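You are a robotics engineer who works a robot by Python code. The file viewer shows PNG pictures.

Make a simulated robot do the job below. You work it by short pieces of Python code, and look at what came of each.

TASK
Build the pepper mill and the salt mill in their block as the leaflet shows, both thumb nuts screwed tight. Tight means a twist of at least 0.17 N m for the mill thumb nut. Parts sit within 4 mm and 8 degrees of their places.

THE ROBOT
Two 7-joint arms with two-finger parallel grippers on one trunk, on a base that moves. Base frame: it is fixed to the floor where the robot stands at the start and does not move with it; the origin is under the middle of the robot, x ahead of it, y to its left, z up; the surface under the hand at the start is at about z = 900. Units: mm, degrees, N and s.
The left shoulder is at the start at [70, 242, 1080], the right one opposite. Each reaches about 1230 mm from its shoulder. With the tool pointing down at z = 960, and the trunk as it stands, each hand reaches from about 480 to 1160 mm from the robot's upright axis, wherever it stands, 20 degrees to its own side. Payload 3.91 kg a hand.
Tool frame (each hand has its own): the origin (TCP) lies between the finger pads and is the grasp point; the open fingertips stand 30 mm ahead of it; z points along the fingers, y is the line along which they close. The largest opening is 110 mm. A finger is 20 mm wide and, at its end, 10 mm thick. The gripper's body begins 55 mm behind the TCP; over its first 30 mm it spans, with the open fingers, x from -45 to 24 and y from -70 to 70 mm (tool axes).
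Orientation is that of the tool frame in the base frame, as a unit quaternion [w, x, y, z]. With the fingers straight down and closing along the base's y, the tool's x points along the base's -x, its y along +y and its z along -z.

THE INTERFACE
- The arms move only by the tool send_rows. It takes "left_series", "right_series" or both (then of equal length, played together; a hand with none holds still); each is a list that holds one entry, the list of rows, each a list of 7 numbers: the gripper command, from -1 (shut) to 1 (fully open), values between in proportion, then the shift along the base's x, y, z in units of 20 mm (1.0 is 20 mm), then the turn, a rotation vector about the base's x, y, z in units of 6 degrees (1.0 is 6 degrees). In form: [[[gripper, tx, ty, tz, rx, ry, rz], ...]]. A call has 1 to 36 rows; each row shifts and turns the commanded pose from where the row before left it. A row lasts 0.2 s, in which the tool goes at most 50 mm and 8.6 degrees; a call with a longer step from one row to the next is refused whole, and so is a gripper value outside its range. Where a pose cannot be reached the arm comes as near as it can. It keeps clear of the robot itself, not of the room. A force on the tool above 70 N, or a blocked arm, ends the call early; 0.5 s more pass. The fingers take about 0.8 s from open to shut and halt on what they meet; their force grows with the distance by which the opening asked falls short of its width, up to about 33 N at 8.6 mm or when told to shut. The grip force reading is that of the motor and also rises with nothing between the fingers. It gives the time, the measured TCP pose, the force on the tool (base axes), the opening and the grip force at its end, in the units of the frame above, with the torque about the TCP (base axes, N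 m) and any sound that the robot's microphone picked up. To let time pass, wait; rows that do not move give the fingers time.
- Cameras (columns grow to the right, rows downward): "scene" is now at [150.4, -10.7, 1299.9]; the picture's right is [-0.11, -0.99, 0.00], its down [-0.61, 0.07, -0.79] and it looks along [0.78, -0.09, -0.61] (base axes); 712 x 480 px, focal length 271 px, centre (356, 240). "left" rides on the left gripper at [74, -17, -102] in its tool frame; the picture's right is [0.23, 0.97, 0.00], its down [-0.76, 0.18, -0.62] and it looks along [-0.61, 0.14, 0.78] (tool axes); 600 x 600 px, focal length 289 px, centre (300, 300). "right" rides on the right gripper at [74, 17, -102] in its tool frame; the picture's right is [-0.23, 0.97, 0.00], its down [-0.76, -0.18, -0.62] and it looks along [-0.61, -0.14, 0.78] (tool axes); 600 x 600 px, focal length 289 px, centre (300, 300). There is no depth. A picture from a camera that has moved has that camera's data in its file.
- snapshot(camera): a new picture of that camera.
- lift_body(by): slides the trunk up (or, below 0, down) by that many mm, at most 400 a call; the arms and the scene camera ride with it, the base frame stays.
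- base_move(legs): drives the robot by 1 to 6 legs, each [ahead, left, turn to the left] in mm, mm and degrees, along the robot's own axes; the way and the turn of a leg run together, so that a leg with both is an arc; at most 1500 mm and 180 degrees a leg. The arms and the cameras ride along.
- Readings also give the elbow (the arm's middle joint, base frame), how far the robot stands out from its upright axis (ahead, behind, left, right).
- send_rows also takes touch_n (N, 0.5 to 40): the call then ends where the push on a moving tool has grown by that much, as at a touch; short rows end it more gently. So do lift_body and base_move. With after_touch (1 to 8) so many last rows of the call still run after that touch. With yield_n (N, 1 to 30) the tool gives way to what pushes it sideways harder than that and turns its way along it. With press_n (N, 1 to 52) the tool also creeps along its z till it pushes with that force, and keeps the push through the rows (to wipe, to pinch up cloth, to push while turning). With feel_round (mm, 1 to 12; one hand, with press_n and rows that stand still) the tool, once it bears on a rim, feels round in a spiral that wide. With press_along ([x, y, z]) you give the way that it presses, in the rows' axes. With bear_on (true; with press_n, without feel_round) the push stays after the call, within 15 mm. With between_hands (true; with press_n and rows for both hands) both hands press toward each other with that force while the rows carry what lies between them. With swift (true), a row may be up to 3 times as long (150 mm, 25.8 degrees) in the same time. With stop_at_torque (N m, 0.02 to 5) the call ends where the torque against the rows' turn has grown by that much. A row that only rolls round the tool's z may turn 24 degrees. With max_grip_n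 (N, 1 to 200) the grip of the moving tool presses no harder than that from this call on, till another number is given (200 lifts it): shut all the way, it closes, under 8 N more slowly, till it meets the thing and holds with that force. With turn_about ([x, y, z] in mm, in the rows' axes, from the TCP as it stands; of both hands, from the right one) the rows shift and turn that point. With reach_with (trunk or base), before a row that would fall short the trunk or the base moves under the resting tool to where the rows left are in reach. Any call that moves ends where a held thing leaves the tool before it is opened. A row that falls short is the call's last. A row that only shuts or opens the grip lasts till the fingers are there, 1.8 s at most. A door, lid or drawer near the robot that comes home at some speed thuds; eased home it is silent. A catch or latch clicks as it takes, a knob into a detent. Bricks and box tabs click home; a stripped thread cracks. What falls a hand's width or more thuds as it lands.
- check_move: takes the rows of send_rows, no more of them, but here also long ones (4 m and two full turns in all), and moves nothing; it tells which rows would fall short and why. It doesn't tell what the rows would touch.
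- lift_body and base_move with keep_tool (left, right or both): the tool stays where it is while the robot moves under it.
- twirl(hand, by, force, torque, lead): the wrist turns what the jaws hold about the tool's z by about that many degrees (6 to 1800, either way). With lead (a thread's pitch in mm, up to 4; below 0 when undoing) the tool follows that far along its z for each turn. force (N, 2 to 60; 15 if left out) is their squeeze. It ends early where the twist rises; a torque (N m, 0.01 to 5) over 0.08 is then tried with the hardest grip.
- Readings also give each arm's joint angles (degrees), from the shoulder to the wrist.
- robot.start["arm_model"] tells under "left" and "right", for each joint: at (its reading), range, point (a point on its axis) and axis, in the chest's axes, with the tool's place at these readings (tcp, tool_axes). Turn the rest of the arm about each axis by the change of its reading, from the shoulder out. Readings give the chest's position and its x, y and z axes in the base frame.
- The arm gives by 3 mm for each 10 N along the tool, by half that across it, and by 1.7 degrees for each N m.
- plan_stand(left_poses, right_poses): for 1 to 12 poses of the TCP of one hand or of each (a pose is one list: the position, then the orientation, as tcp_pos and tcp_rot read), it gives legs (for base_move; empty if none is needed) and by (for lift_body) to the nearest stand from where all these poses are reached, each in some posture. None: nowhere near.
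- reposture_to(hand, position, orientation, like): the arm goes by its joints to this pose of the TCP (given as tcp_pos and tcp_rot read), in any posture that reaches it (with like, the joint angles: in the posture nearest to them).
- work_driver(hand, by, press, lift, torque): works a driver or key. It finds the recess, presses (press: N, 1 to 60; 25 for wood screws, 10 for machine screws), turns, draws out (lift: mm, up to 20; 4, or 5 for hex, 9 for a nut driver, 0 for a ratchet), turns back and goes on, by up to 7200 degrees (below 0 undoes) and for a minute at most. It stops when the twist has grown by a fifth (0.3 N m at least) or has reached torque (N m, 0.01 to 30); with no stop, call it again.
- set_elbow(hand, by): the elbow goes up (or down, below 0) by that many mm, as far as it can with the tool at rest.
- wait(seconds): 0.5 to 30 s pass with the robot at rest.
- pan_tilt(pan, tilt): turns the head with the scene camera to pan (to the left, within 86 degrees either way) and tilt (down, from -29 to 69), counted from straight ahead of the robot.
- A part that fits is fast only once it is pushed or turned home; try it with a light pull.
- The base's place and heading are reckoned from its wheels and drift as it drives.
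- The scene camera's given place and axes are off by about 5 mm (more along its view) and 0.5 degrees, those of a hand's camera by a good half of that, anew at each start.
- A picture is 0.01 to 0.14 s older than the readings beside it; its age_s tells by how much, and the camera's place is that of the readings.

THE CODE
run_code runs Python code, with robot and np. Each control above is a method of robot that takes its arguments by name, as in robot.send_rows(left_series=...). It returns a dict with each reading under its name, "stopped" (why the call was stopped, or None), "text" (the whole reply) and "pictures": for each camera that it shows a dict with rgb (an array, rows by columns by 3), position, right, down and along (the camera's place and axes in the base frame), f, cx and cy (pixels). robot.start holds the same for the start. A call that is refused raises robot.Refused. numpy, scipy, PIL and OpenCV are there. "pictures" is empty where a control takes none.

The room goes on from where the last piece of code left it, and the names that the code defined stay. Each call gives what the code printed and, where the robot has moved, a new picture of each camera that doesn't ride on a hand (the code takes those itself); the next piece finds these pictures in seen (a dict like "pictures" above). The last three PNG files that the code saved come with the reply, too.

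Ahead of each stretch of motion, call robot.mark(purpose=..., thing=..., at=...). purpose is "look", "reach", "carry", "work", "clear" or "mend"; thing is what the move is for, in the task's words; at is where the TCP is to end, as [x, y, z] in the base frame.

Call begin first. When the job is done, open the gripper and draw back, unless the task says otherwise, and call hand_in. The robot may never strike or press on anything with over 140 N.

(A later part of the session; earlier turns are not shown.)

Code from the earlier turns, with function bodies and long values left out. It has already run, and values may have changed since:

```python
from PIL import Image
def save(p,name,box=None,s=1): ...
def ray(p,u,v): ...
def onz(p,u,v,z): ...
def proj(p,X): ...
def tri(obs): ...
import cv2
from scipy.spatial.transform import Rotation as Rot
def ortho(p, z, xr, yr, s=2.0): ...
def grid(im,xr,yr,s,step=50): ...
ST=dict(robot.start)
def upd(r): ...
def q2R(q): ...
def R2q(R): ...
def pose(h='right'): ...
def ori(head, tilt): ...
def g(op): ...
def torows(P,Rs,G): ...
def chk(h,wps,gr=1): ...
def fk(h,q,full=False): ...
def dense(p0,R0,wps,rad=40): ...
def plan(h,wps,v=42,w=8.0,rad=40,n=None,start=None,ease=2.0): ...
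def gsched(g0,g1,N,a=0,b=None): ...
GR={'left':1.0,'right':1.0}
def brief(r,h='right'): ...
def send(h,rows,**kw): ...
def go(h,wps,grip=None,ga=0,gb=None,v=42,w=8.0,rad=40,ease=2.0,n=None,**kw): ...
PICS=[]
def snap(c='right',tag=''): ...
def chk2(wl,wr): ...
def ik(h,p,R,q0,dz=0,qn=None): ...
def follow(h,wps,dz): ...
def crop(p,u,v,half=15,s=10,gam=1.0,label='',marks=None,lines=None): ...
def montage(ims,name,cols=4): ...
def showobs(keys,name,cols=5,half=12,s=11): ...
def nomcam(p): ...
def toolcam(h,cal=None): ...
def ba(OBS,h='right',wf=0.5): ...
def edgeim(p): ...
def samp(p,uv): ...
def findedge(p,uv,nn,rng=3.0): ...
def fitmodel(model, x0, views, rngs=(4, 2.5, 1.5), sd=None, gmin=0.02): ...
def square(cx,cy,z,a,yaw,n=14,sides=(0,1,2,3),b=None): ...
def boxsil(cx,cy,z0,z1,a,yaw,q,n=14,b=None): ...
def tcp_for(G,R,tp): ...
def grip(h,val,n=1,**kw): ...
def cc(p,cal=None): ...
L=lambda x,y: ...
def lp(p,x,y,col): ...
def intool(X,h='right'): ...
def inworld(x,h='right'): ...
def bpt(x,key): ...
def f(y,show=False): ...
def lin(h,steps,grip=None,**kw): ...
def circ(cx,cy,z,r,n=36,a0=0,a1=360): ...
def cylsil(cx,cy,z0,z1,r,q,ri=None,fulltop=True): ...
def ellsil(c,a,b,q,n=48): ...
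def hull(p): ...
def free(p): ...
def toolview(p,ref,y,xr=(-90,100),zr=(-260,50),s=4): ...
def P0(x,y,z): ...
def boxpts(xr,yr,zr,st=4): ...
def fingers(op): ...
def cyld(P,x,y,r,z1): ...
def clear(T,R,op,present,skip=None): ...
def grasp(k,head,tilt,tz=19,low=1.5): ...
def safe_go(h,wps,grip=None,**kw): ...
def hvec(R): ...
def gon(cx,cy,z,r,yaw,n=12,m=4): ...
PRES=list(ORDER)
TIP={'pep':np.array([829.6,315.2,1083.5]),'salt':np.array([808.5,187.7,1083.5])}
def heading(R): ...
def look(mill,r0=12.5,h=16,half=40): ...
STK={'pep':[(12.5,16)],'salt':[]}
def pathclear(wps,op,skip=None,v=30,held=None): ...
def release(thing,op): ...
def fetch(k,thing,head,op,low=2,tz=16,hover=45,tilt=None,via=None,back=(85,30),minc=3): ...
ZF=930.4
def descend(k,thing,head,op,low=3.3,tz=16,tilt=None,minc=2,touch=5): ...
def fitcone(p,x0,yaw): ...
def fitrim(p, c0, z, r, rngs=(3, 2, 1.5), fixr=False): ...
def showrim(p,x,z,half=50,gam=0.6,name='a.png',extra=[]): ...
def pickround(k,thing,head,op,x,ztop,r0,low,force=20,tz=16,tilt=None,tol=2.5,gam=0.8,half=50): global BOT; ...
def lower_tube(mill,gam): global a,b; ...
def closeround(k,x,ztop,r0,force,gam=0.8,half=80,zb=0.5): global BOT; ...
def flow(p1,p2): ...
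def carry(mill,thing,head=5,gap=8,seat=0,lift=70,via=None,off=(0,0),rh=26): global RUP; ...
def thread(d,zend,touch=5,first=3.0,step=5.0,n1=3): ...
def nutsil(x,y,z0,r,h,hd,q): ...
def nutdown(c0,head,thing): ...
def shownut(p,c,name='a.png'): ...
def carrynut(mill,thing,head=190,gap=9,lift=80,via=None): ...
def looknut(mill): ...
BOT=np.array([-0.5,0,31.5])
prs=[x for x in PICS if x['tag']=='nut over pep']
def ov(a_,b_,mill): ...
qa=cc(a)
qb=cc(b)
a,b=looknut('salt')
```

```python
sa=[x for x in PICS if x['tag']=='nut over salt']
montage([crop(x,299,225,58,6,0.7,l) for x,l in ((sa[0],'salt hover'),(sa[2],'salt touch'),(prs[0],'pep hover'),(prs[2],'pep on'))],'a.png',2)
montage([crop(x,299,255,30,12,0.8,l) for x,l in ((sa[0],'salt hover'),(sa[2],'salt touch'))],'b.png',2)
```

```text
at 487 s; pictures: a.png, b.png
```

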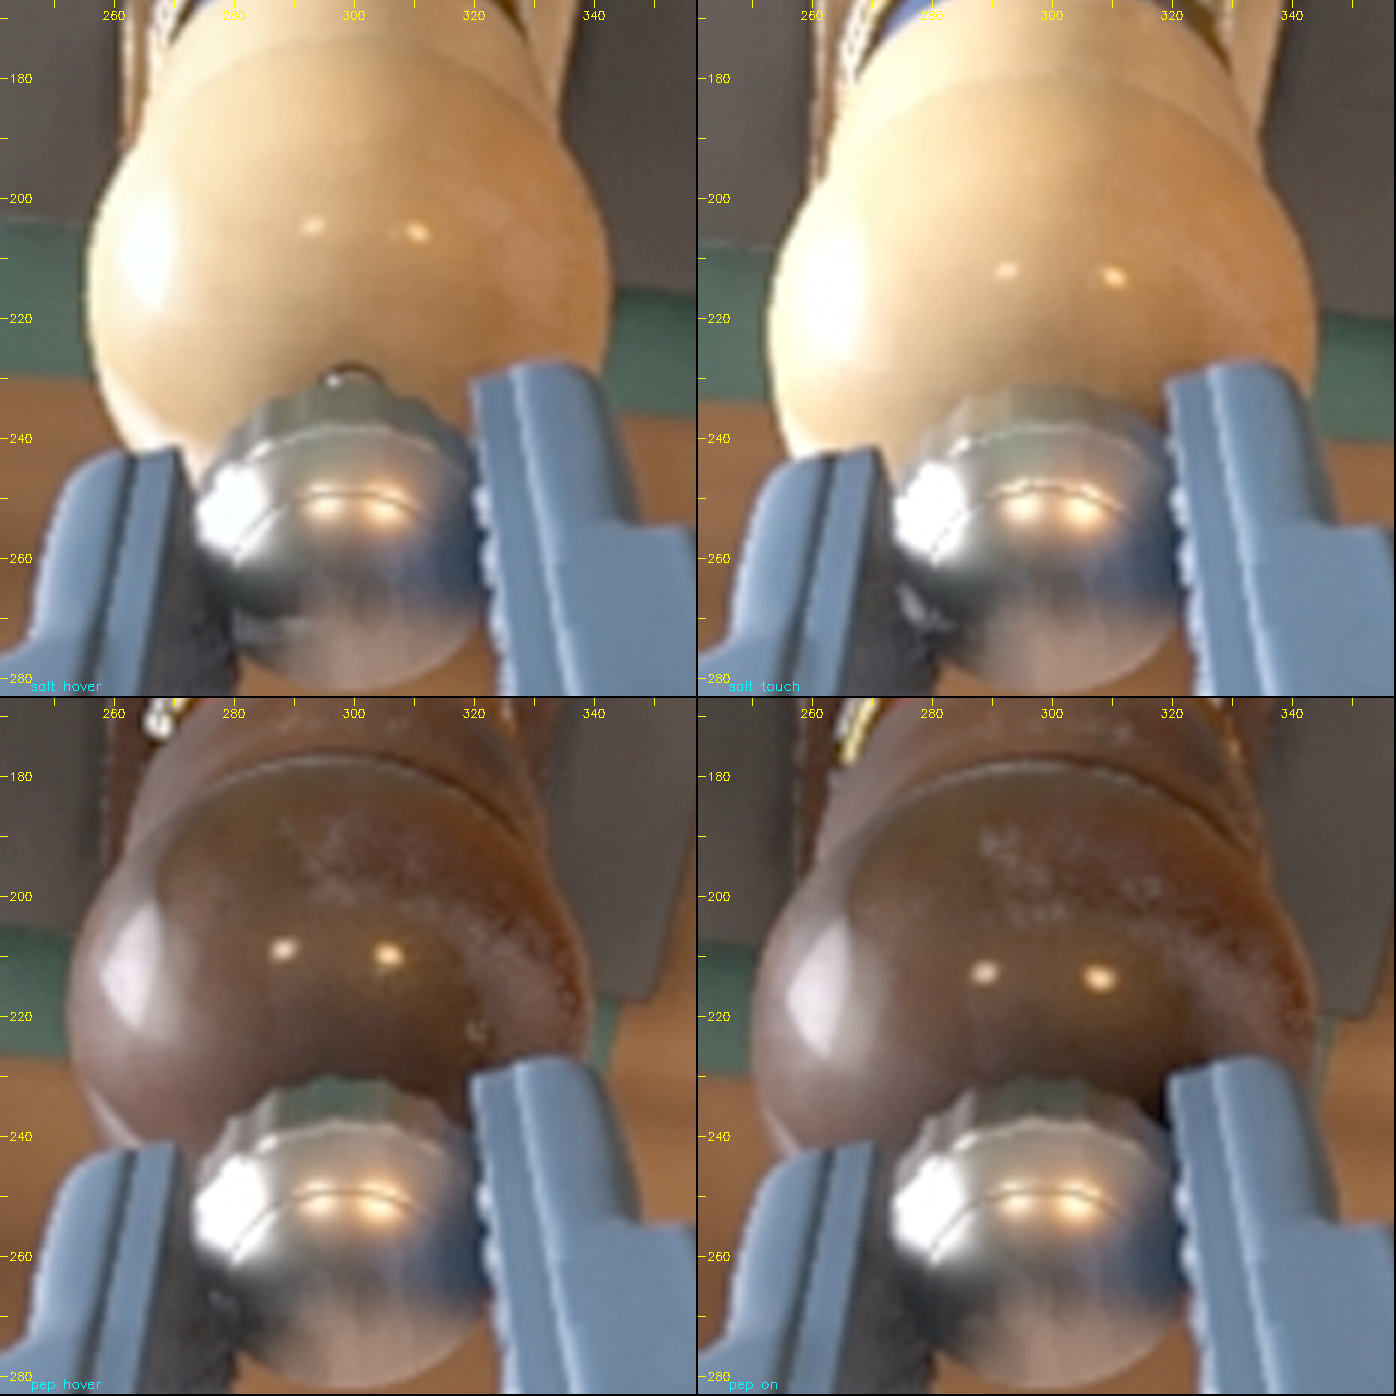

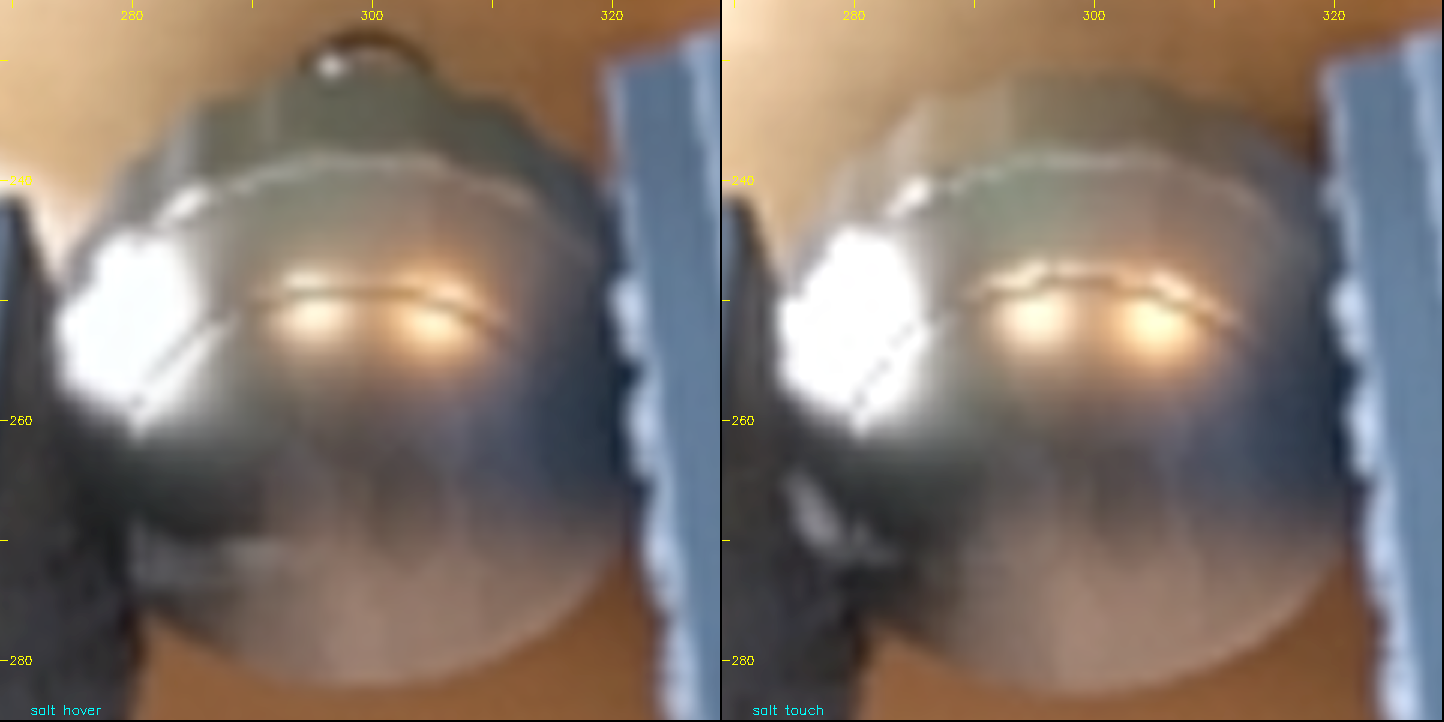

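```python
from scipy.optimize import least_squares
from scipy.ndimage import map_coordinates, gaussian_filter
def fithead(p,mill,show=None):
    q=cc(p); t=TIP[mill]; img=gaussian_filter(p['rgb'].astype(float),(0.6,0.6,0))
    c=np.array([t[0]+1,t[1],ZF+121.])
    for it in range(3):
        S=proj(q,ellsil(c,26.8,21.5,q,96)[0]); cen=S.mean(0); pts=[]
        for s in S:
            if s[1]>228: continue
            n=(s-cen)/np.linalg.norm(s-cen); d=np.arange(-4,4.01,0.25)
            pr=np.array([map_coordinates(img[...,k],[s[1]+n[1]*d-0.5,s[0]+n[0]*d-0.5],order=1) for k in range(3)])
            gr=np.linalg.norm(np.gradient(pr,axis=1),axis=0); j=gr[1:-1].argmax()+1
            pts.append(s+n*d[j])
        pts=np.array(pts)
        def res(x):
            S=proj(q,ellsil(np.array([x[0],x[1],c[2]]),26.8*x[2],21.5*x[2],q,720)[0]); cen=S.mean(0)
            a=np.arctan2(*(S-cen).T[::-1]); r=np.linalg.norm(S-cen,axis=1); o=np.argsort(a)
            return np.linalg.norm(pts-cen,axis=1)-np.interp(np.arctan2(*(pts-cen).T[::-1]),a[o],r[o],period=2*np.pi)
        s=least_squares(res,[c[0],c[1],1.0],loss='soft_l1',f_scale=0.4); c[:2]=s.x[:2]
    R_=Rot.from_quat(np.r_[p['q'][1:],p['q'][0]])
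    print(p['tag'],p['tcp'],'head-TIP',(c-t)[:2].round(2),'scale',s.x[2].round(3),'rms',np.sqrt(np.mean(s.fun**2)).round(2),'head-tcp',(c-p['tcp'])[:2].round(2),'axis',np.degrees(R_.apply([0,0,1])[:2]).round(2))
    return crop(p,299,215,58,6,0.7,p['tag'],None,[pts,proj(q,ellsil(c,26.8*s.x[2],21.5*s.x[2],q)[0])])
montage([fithead(sa[0],'salt'),fithead(sa[2],'salt'),fithead(prs[0],'pep'),fithead(prs[2],'pep')],'a.png',2)
```

```text
nut over salt [ 808.2  185.4 1125.7] head-TIP [ 2.19 -0.51] scale 1.011 rms 1.26 head-tcp [1.39 0.09] axis [0.21 0.25]
nut over salt [ 806.9  186.5 1114.9] head-TIP [0.98 0.02] scale 1.012 rms 1.09 head-tcp [ 1.48 -0.48] axis [0.22 0.13]
nut over pep [ 829.3  316.3 1123.5] head-TIP [ 2.38 -0.72] scale 1.013 rms 1.15 head-tcp [ 3.08 -1.72] axis [0.21 0.25]
nut over pep [ 830.9  315.5 1106.4] head-TIP [-0.69 -0.76] scale 1.004 rms 1.15 head-tcp [-1.59 -0.96] axis [0.1  0.12]
at 487 s; pictures: a.png
```

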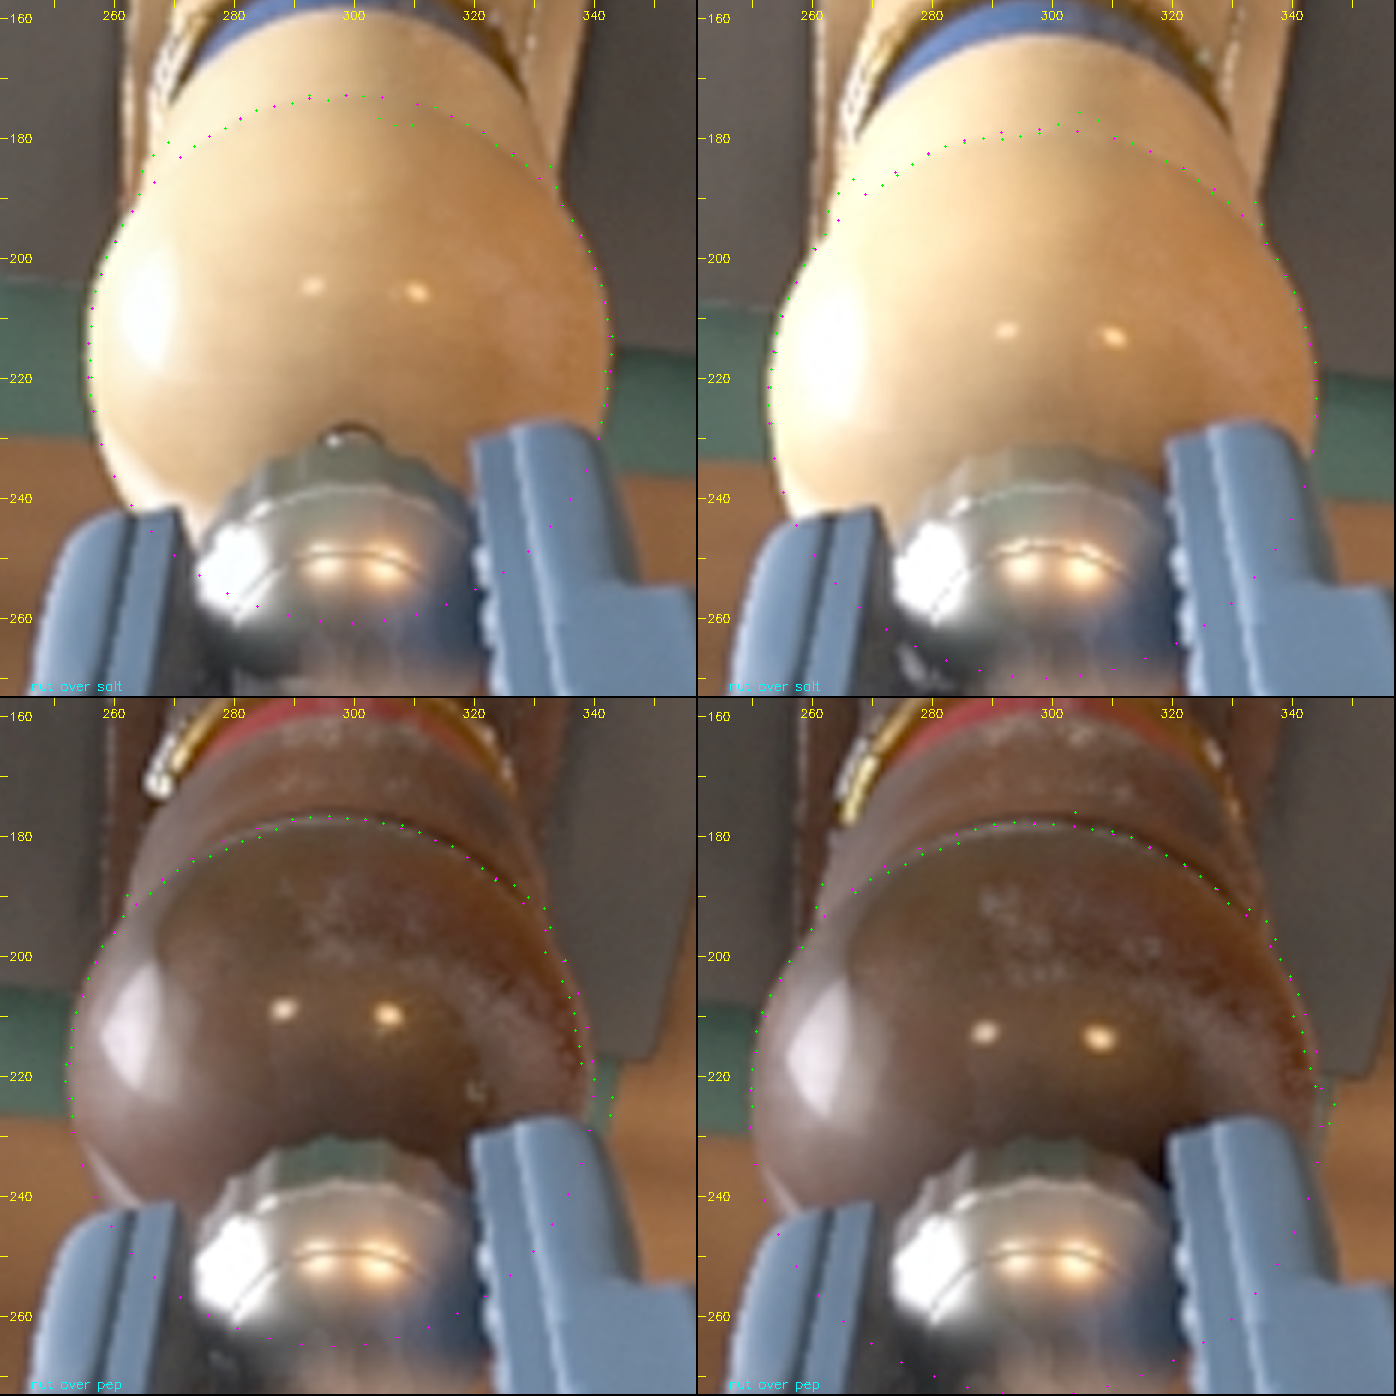

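```python
def ovl(a_,b_,mill):
    t=TIP[mill]; qb=cc(b_); R_=Rot.from_quat(np.r_[a_['q'][1:],a_['q'][0]])
    p_=np.array([t[0]-0.5,t[1],a_['tcp'][2]])  # as if perfectly centred
    L=[]
    for y in (-21.6,-11.6,11.6,21.6):
        L.append(proj(qb,np.array([p_+R_.apply([x,y,z]) for x,z in [(-10,z_) for z_ in range(10,31,1)]+[(10,z_) for z_ in range(10,31,1)]])))
    L.append(proj(qb,np.array([t+[0,0,-k] for k in np.arange(0,12,0.5)])))
    L.append(proj(qb,ellsil(np.array([t[0],t[1],ZF+121]),26.8,21.5,qb,96)[0]))
    return crop(b_,*proj(qb,t-[0,0,5]),30,12,0.6,mill+' left',None,L)
montage([ovl(sa[2],sa[3],'salt'),ovl(prs[2],prs[3],'pep')],'a.png',2)
```

```text
at 487 s; pictures: a.png
```

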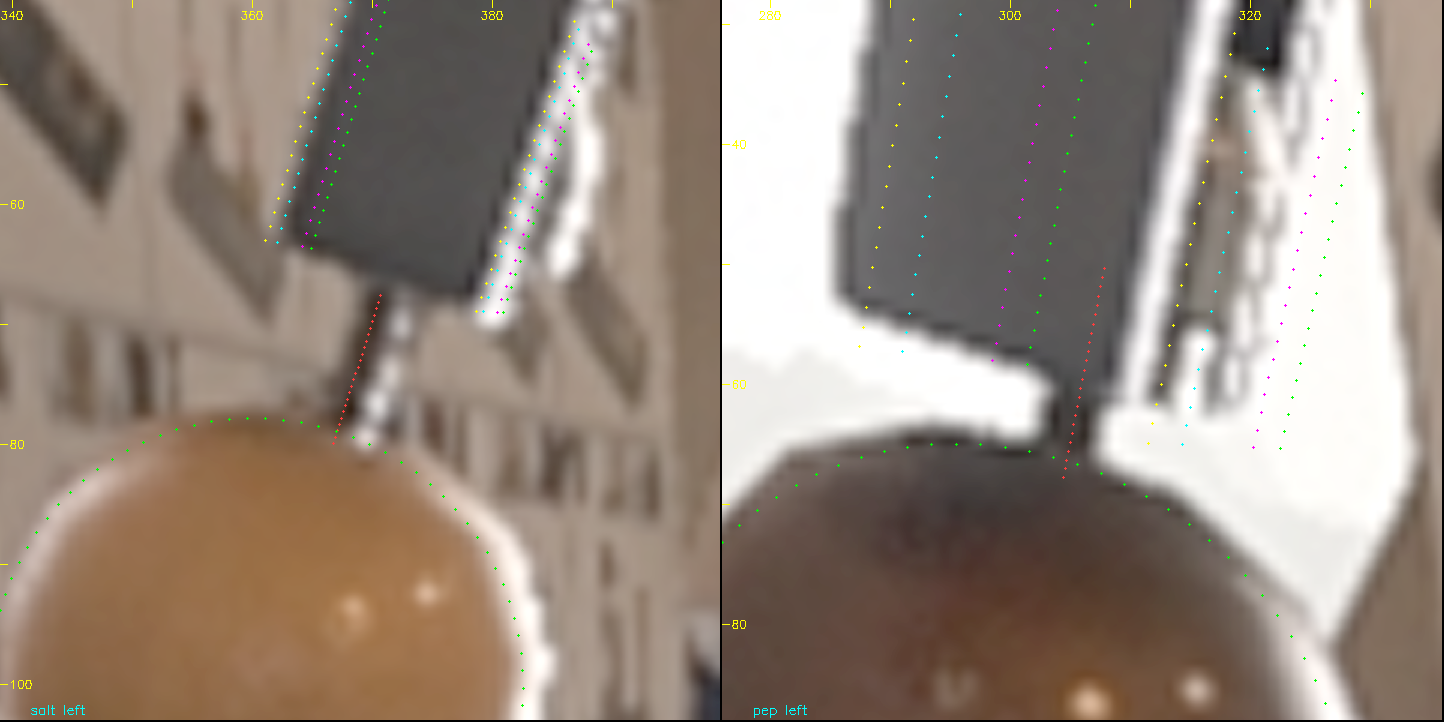

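```python
robot.mark(purpose='mend',thing='salt mill thumb nut',at=[808.8,186.5,1107.0])
r=lin('right',[((0,0,1.0),1),((1.8,0,0),2)])
a=snap('right','nut over salt'); b=snap('left','nut over salt')
i1=fithead(a,'salt'); i2=ovl(a,b,'salt')
montage([cv2.resize(i1,(720,720)),i2],'a.png',2)
```

```text
t 487.5 stop None pos [808.1, 185.6, 1115.8] F [0.5, 0.5, -0.2] T [0.04, 0.01, 0.0] op 23.1 gf 21.9
   >> right joints allow a turn about the tool's z of: [290.0, -50.0]
nut over salt [ 808.1  185.6 1115.8] head-TIP [ 1.17 -0.85] scale 1.012 rms 1.17 head-tcp [ 0.47 -0.45] axis [0.21 0.25]
at 488 s; pictures: scene, a.png
```

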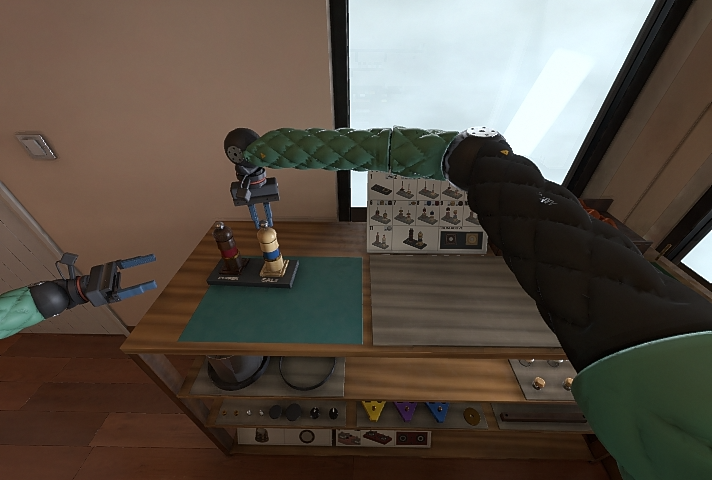

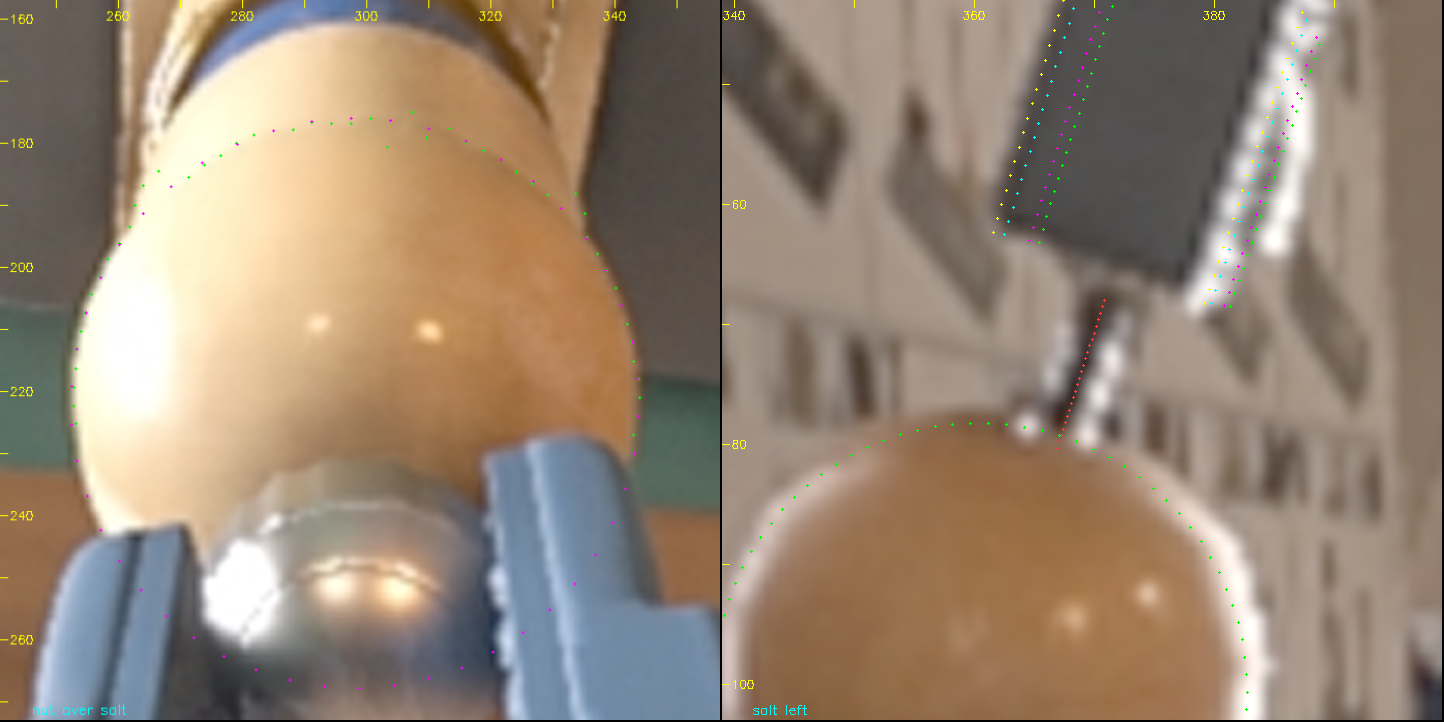

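```python
r=lin('right',[((0.9,0,-0.3),1),((0,0,-11),8)],touch_n=2.5)
print((inworld(BOT)-TIP['salt']).round(1))
a=snap('right','nut over salt'); b=snap('left','nut over salt')
i1=fithead(a,'salt'); i2=ovl(a,b,'salt')
montage([cv2.resize(i1,(720,720)),i2],'a.png',2)
```

```text
t 489.6 stop stopped in row 8 (right hand): the force on the tool changed by as much as was asked; the commanded pose now lies on the row's line, as far along as the tool got pos [809.0, 184.3, 1107.9] F [-0.3, 0.0, -1.7] T [-0.01, 0.04, 0.04] op 23.1 gf 22.0
   >> right joints allow a turn about the tool's z of: [290.0, -50.0] | stopped in row 8 (right hand): the force on the tool changed by as much as was asked; the commanded pose now lies on the row's line, as far along as the tool got
[ 2.2 -1.5 -7.1]
nut over salt [ 809.   184.3 1107.9] head-TIP [ 0.64 -2.35] scale 1.013 rms 1.23 head-tcp [-0.96 -0.65] axis [0.1  0.12]
at 490 s; pictures: scene, a.png
```

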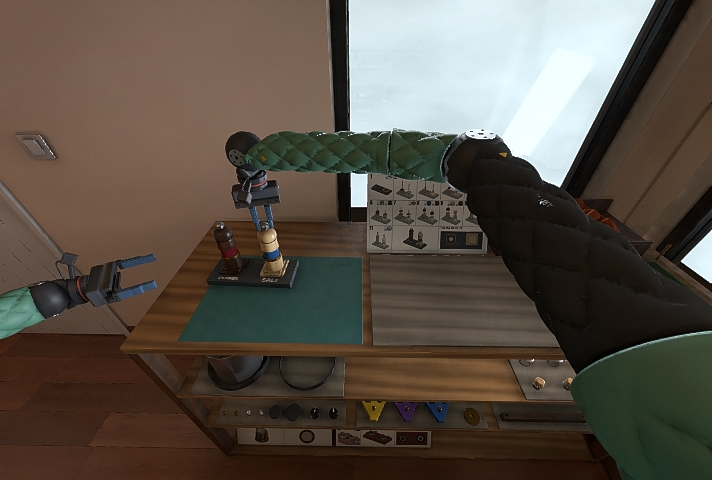

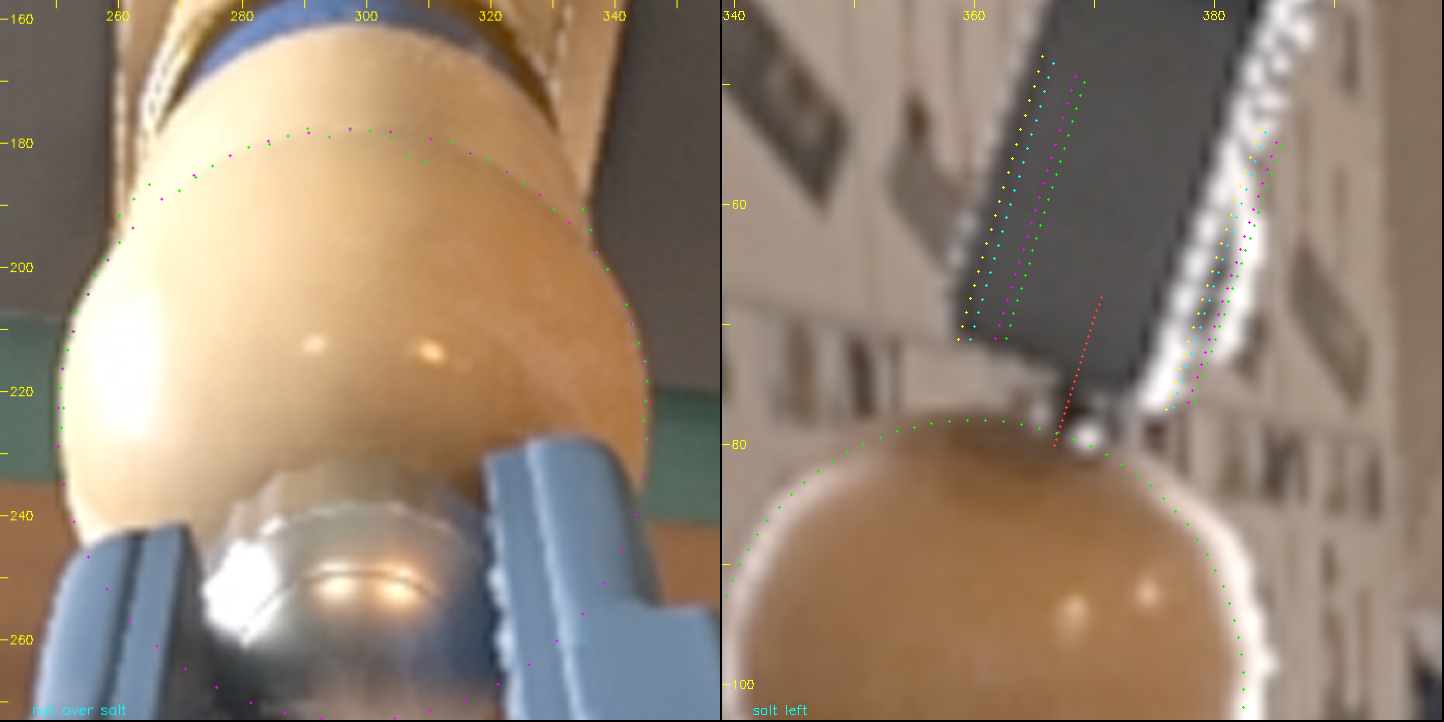

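```python
robot.mark(purpose='work',thing='salt mill thumb nut',at=[808.5,185.0,1104.5])
rows=[[-1.0,0,0,0,0,0,-d/6] for d in [10,20]+[23]*9+[20,10]]
r=send('right',rows,press_n=3,stop_at_torque=0.15,max_grip_n=200)
print(ST['right_joint angles'])
b1=snap('left','salt first stroke')
montage([crop(b,368,72,26,14,0.6),crop(b1,368,72,26,14,0.6)],'a.png',2)
```

```text
t 493.8 stop None pos [808.9, 184.8, 1107.5] F [-1.0, 0.7, 1.3] T [0.03, 0.12, 0.02] op 22.6 gf 32.1
   >> right joints allow a turn about the tool's z of: [20.0, -320.0]
[97.2, 7.7, -99.2, 80.3, -81.3, 83.1, 148.4]
at 494 s; pictures: scene, a.png
```

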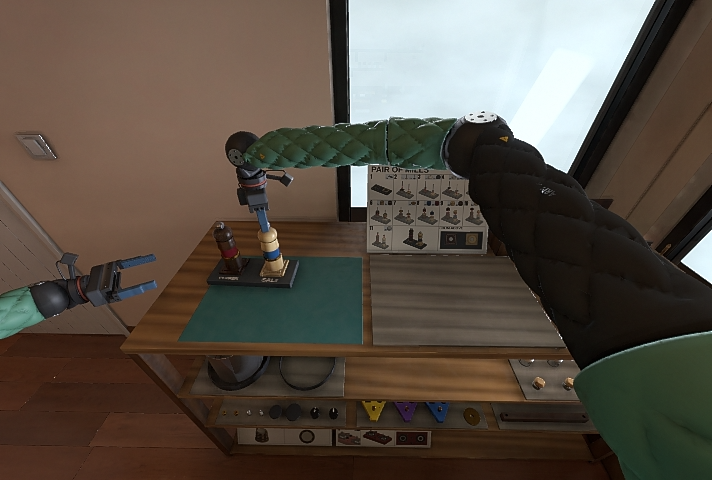

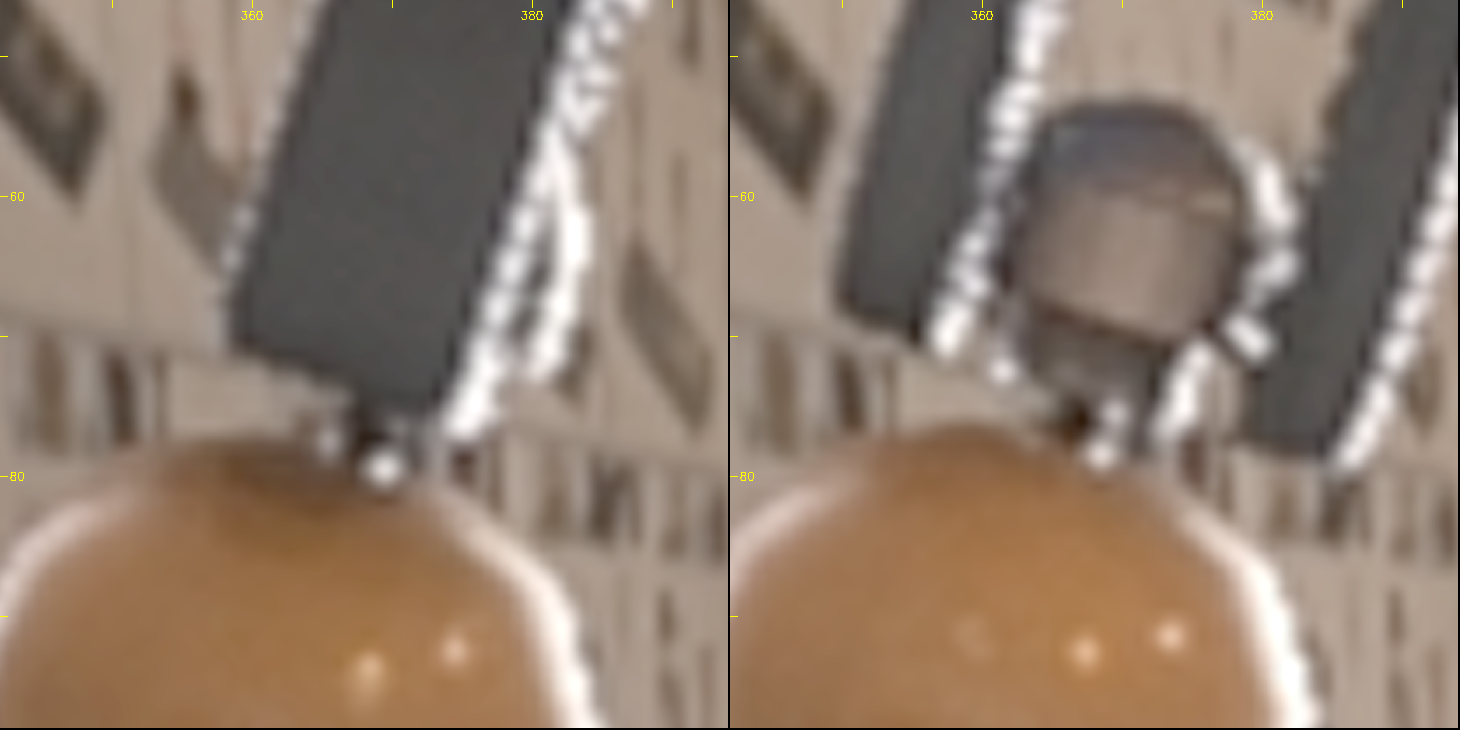

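```python
r=upd(robot.twirl(hand='right',by=1800,force=15,torque=0.22,lead=1))
brief(r); print(ST['right_joint angles'])
GR['right']=g(ST['right_opening'])
b2=snap('left','salt tight')
montage([crop(b1,368,72,26,14,0.6),crop(b2,368,72,26,14,0.6)],'a.png',2)
save(b2,'c.png',(200,30,420,280),4)
```

```text
t 558.9 stop None pos [807.5, 187.2, 1105.1] F [0.3, -0.4, -0.8] T [0.02, 0.03, -0.03] op 35.7 gf 0.1
   >> fingers rolled: 1080.0 | strokes: 7
[90.2, 8.3, -89.6, 80.5, -89.1, 89.9, 149.7]
at 559 s; pictures: scene, a.png, c.png
```

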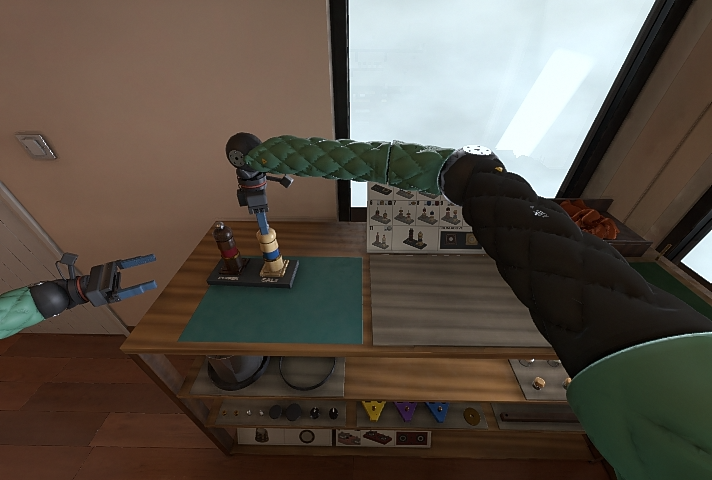

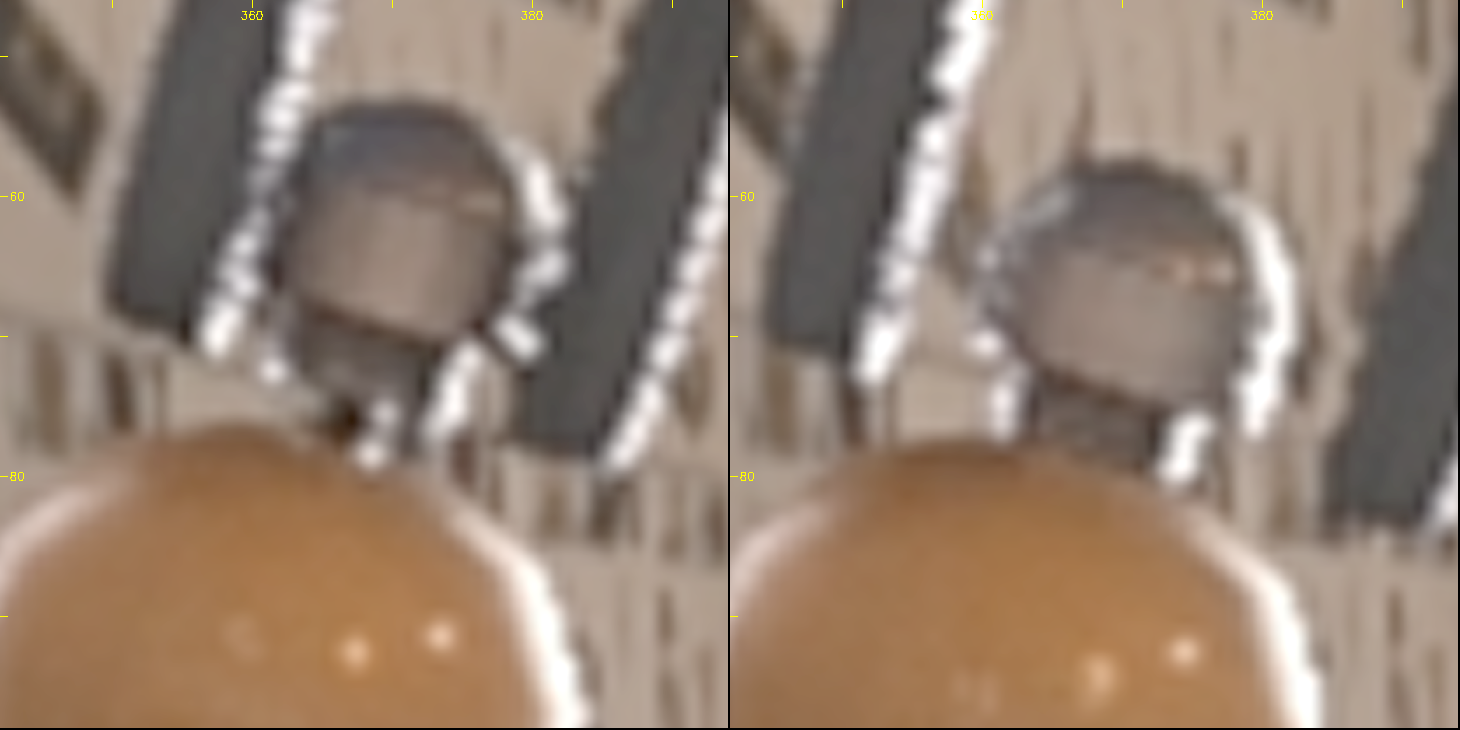

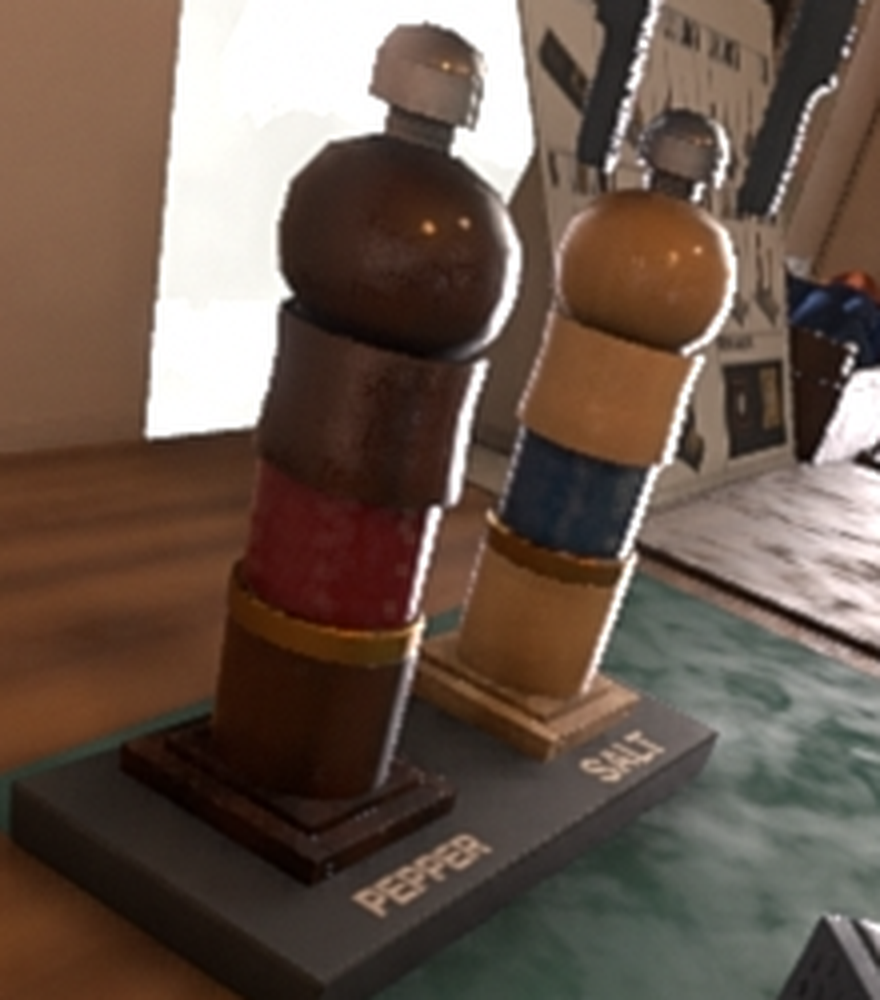

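```python
r=upd(robot.twirl(hand='right',by=900,force=15,torque=0.22,lead=0.6))
brief(r); print(ST['right_joint angles'])
GR['right']=g(ST['right_opening'])
b3s=snap('left','salt tight')
montage([crop(b2,368,72,26,14,0.6),crop(b3s,368,72,26,14,0.6)],'a.png',2)
save(b3s,'c.png',(200,30,420,280),4)
```

```text
t 591.6 stop the twist at the wrist rose to the torque asked for pos [808.5, 187.3, 1106.0] F [0.1, 0.5, -0.3] T [-0.02, 0.0, 0.02] op 36.0 gf 0.0
   >> fingers rolled: 256.0 | strokes: 4 | stopped: the twist at the wrist rose to the torque asked for
[89.6, 8.3, -88.5, 80.5, -90.1, 90.5, -4.2]
at 592 s; pictures: scene, a.png, c.png
```

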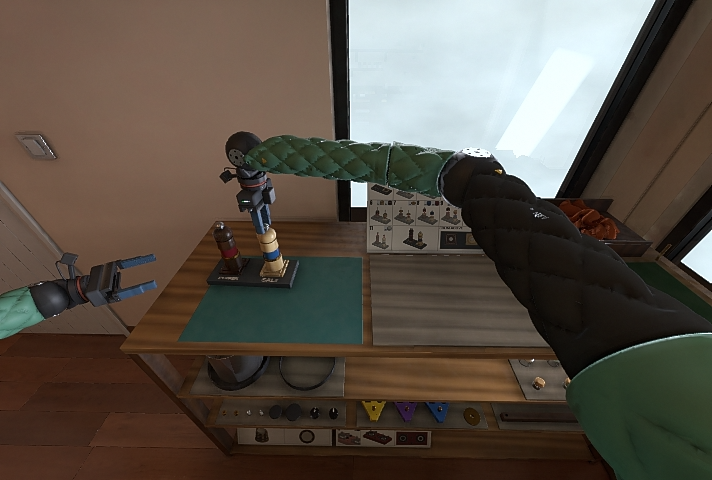

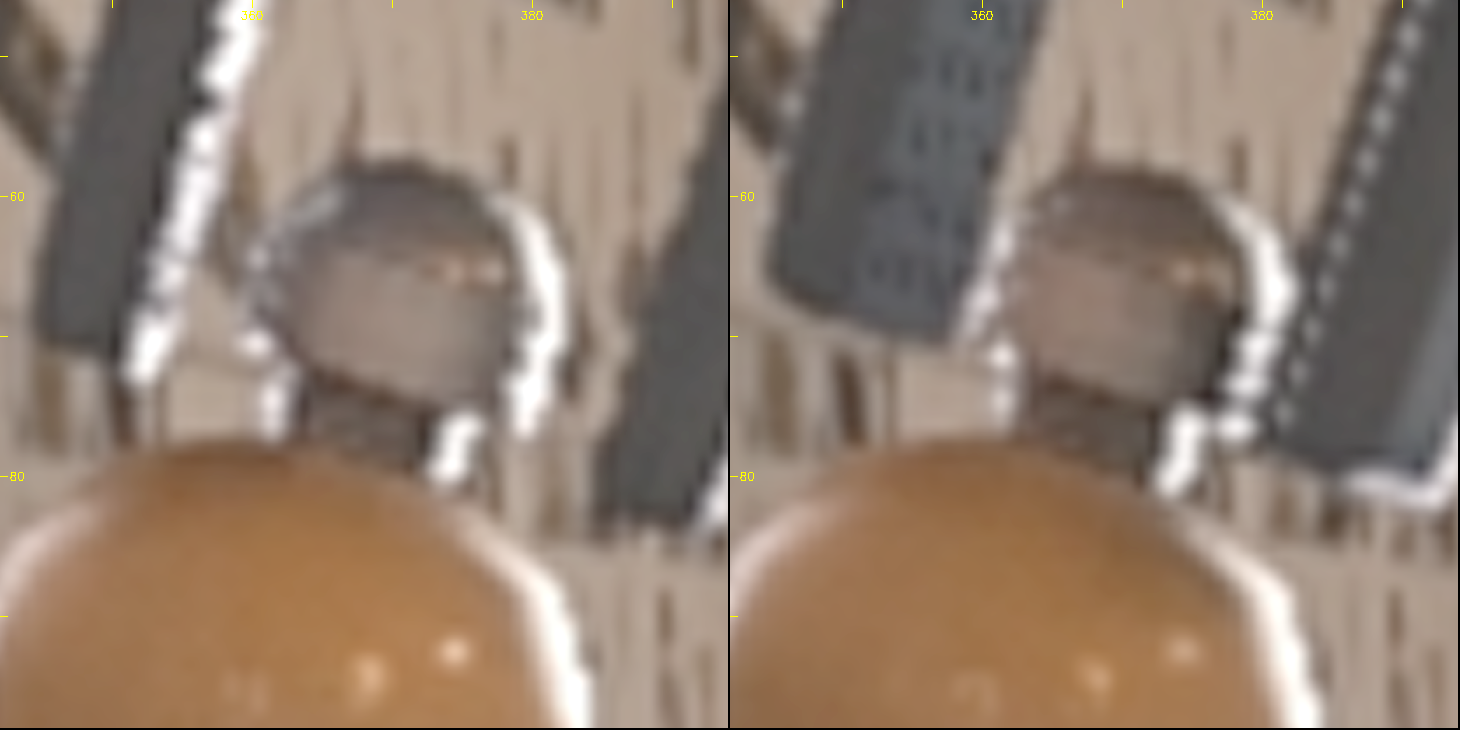

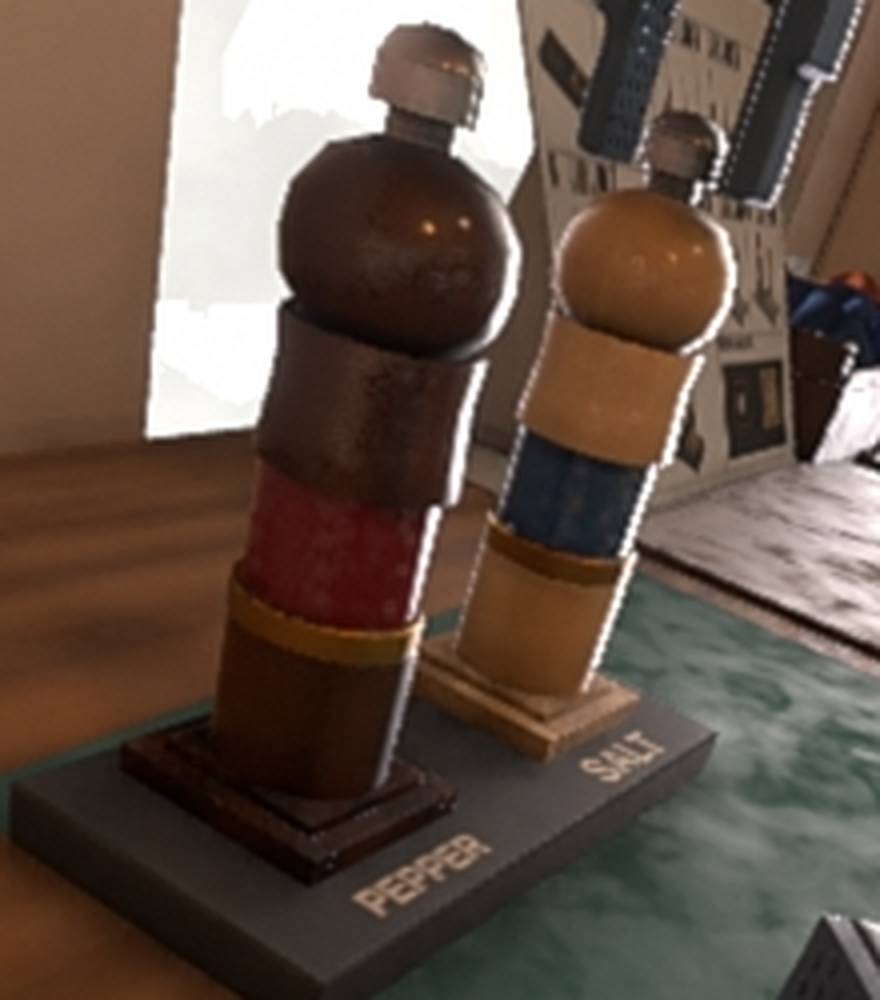

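```python
STK['salt']=[(26,49),(26.5,142),(12.5,162)]
p0,R0=pose(); h0=heading(R0); print(h0)
end=np.array([690,20,1190.])
wps=[(p0+[0,0,48],R0,18),(end,ori(h0,0))]
print(pathclear(wps,36))
robot.mark(purpose='clear',thing='salt mill thumb nut',at=end.tolist())
r=safe_go('right',wps,grip=1.0,ga=2,v=40,ease=3)
s=snap('scene','final'); l=snap('left','final'); rr=snap('right','final')
save(s,'a.png',(190,160,510,310),4)
save(l,'b.png',(200,20,430,290),4)
Image.fromarray(rr['rgb']).resize((900,900)).save('c.png')
```

```text
76.34927377456641
[('salt stack', 3.1), ('salt rod', 14.7), ('pep stack', 93.3), ('pep rod', 116.6), ('leaflet', 515.4)]
t 593.9 stop None pos [689.1, 20.7, 1190.8] F [0.3, -0.4, 0.5] T [0.0, 0.0, 0.01] op 110.0 gf 0.1
   >> right joints allow a turn about the tool's z of: [170.0, -170.0]
at 594 s; pictures: scene, a.png, b.png, c.png
```

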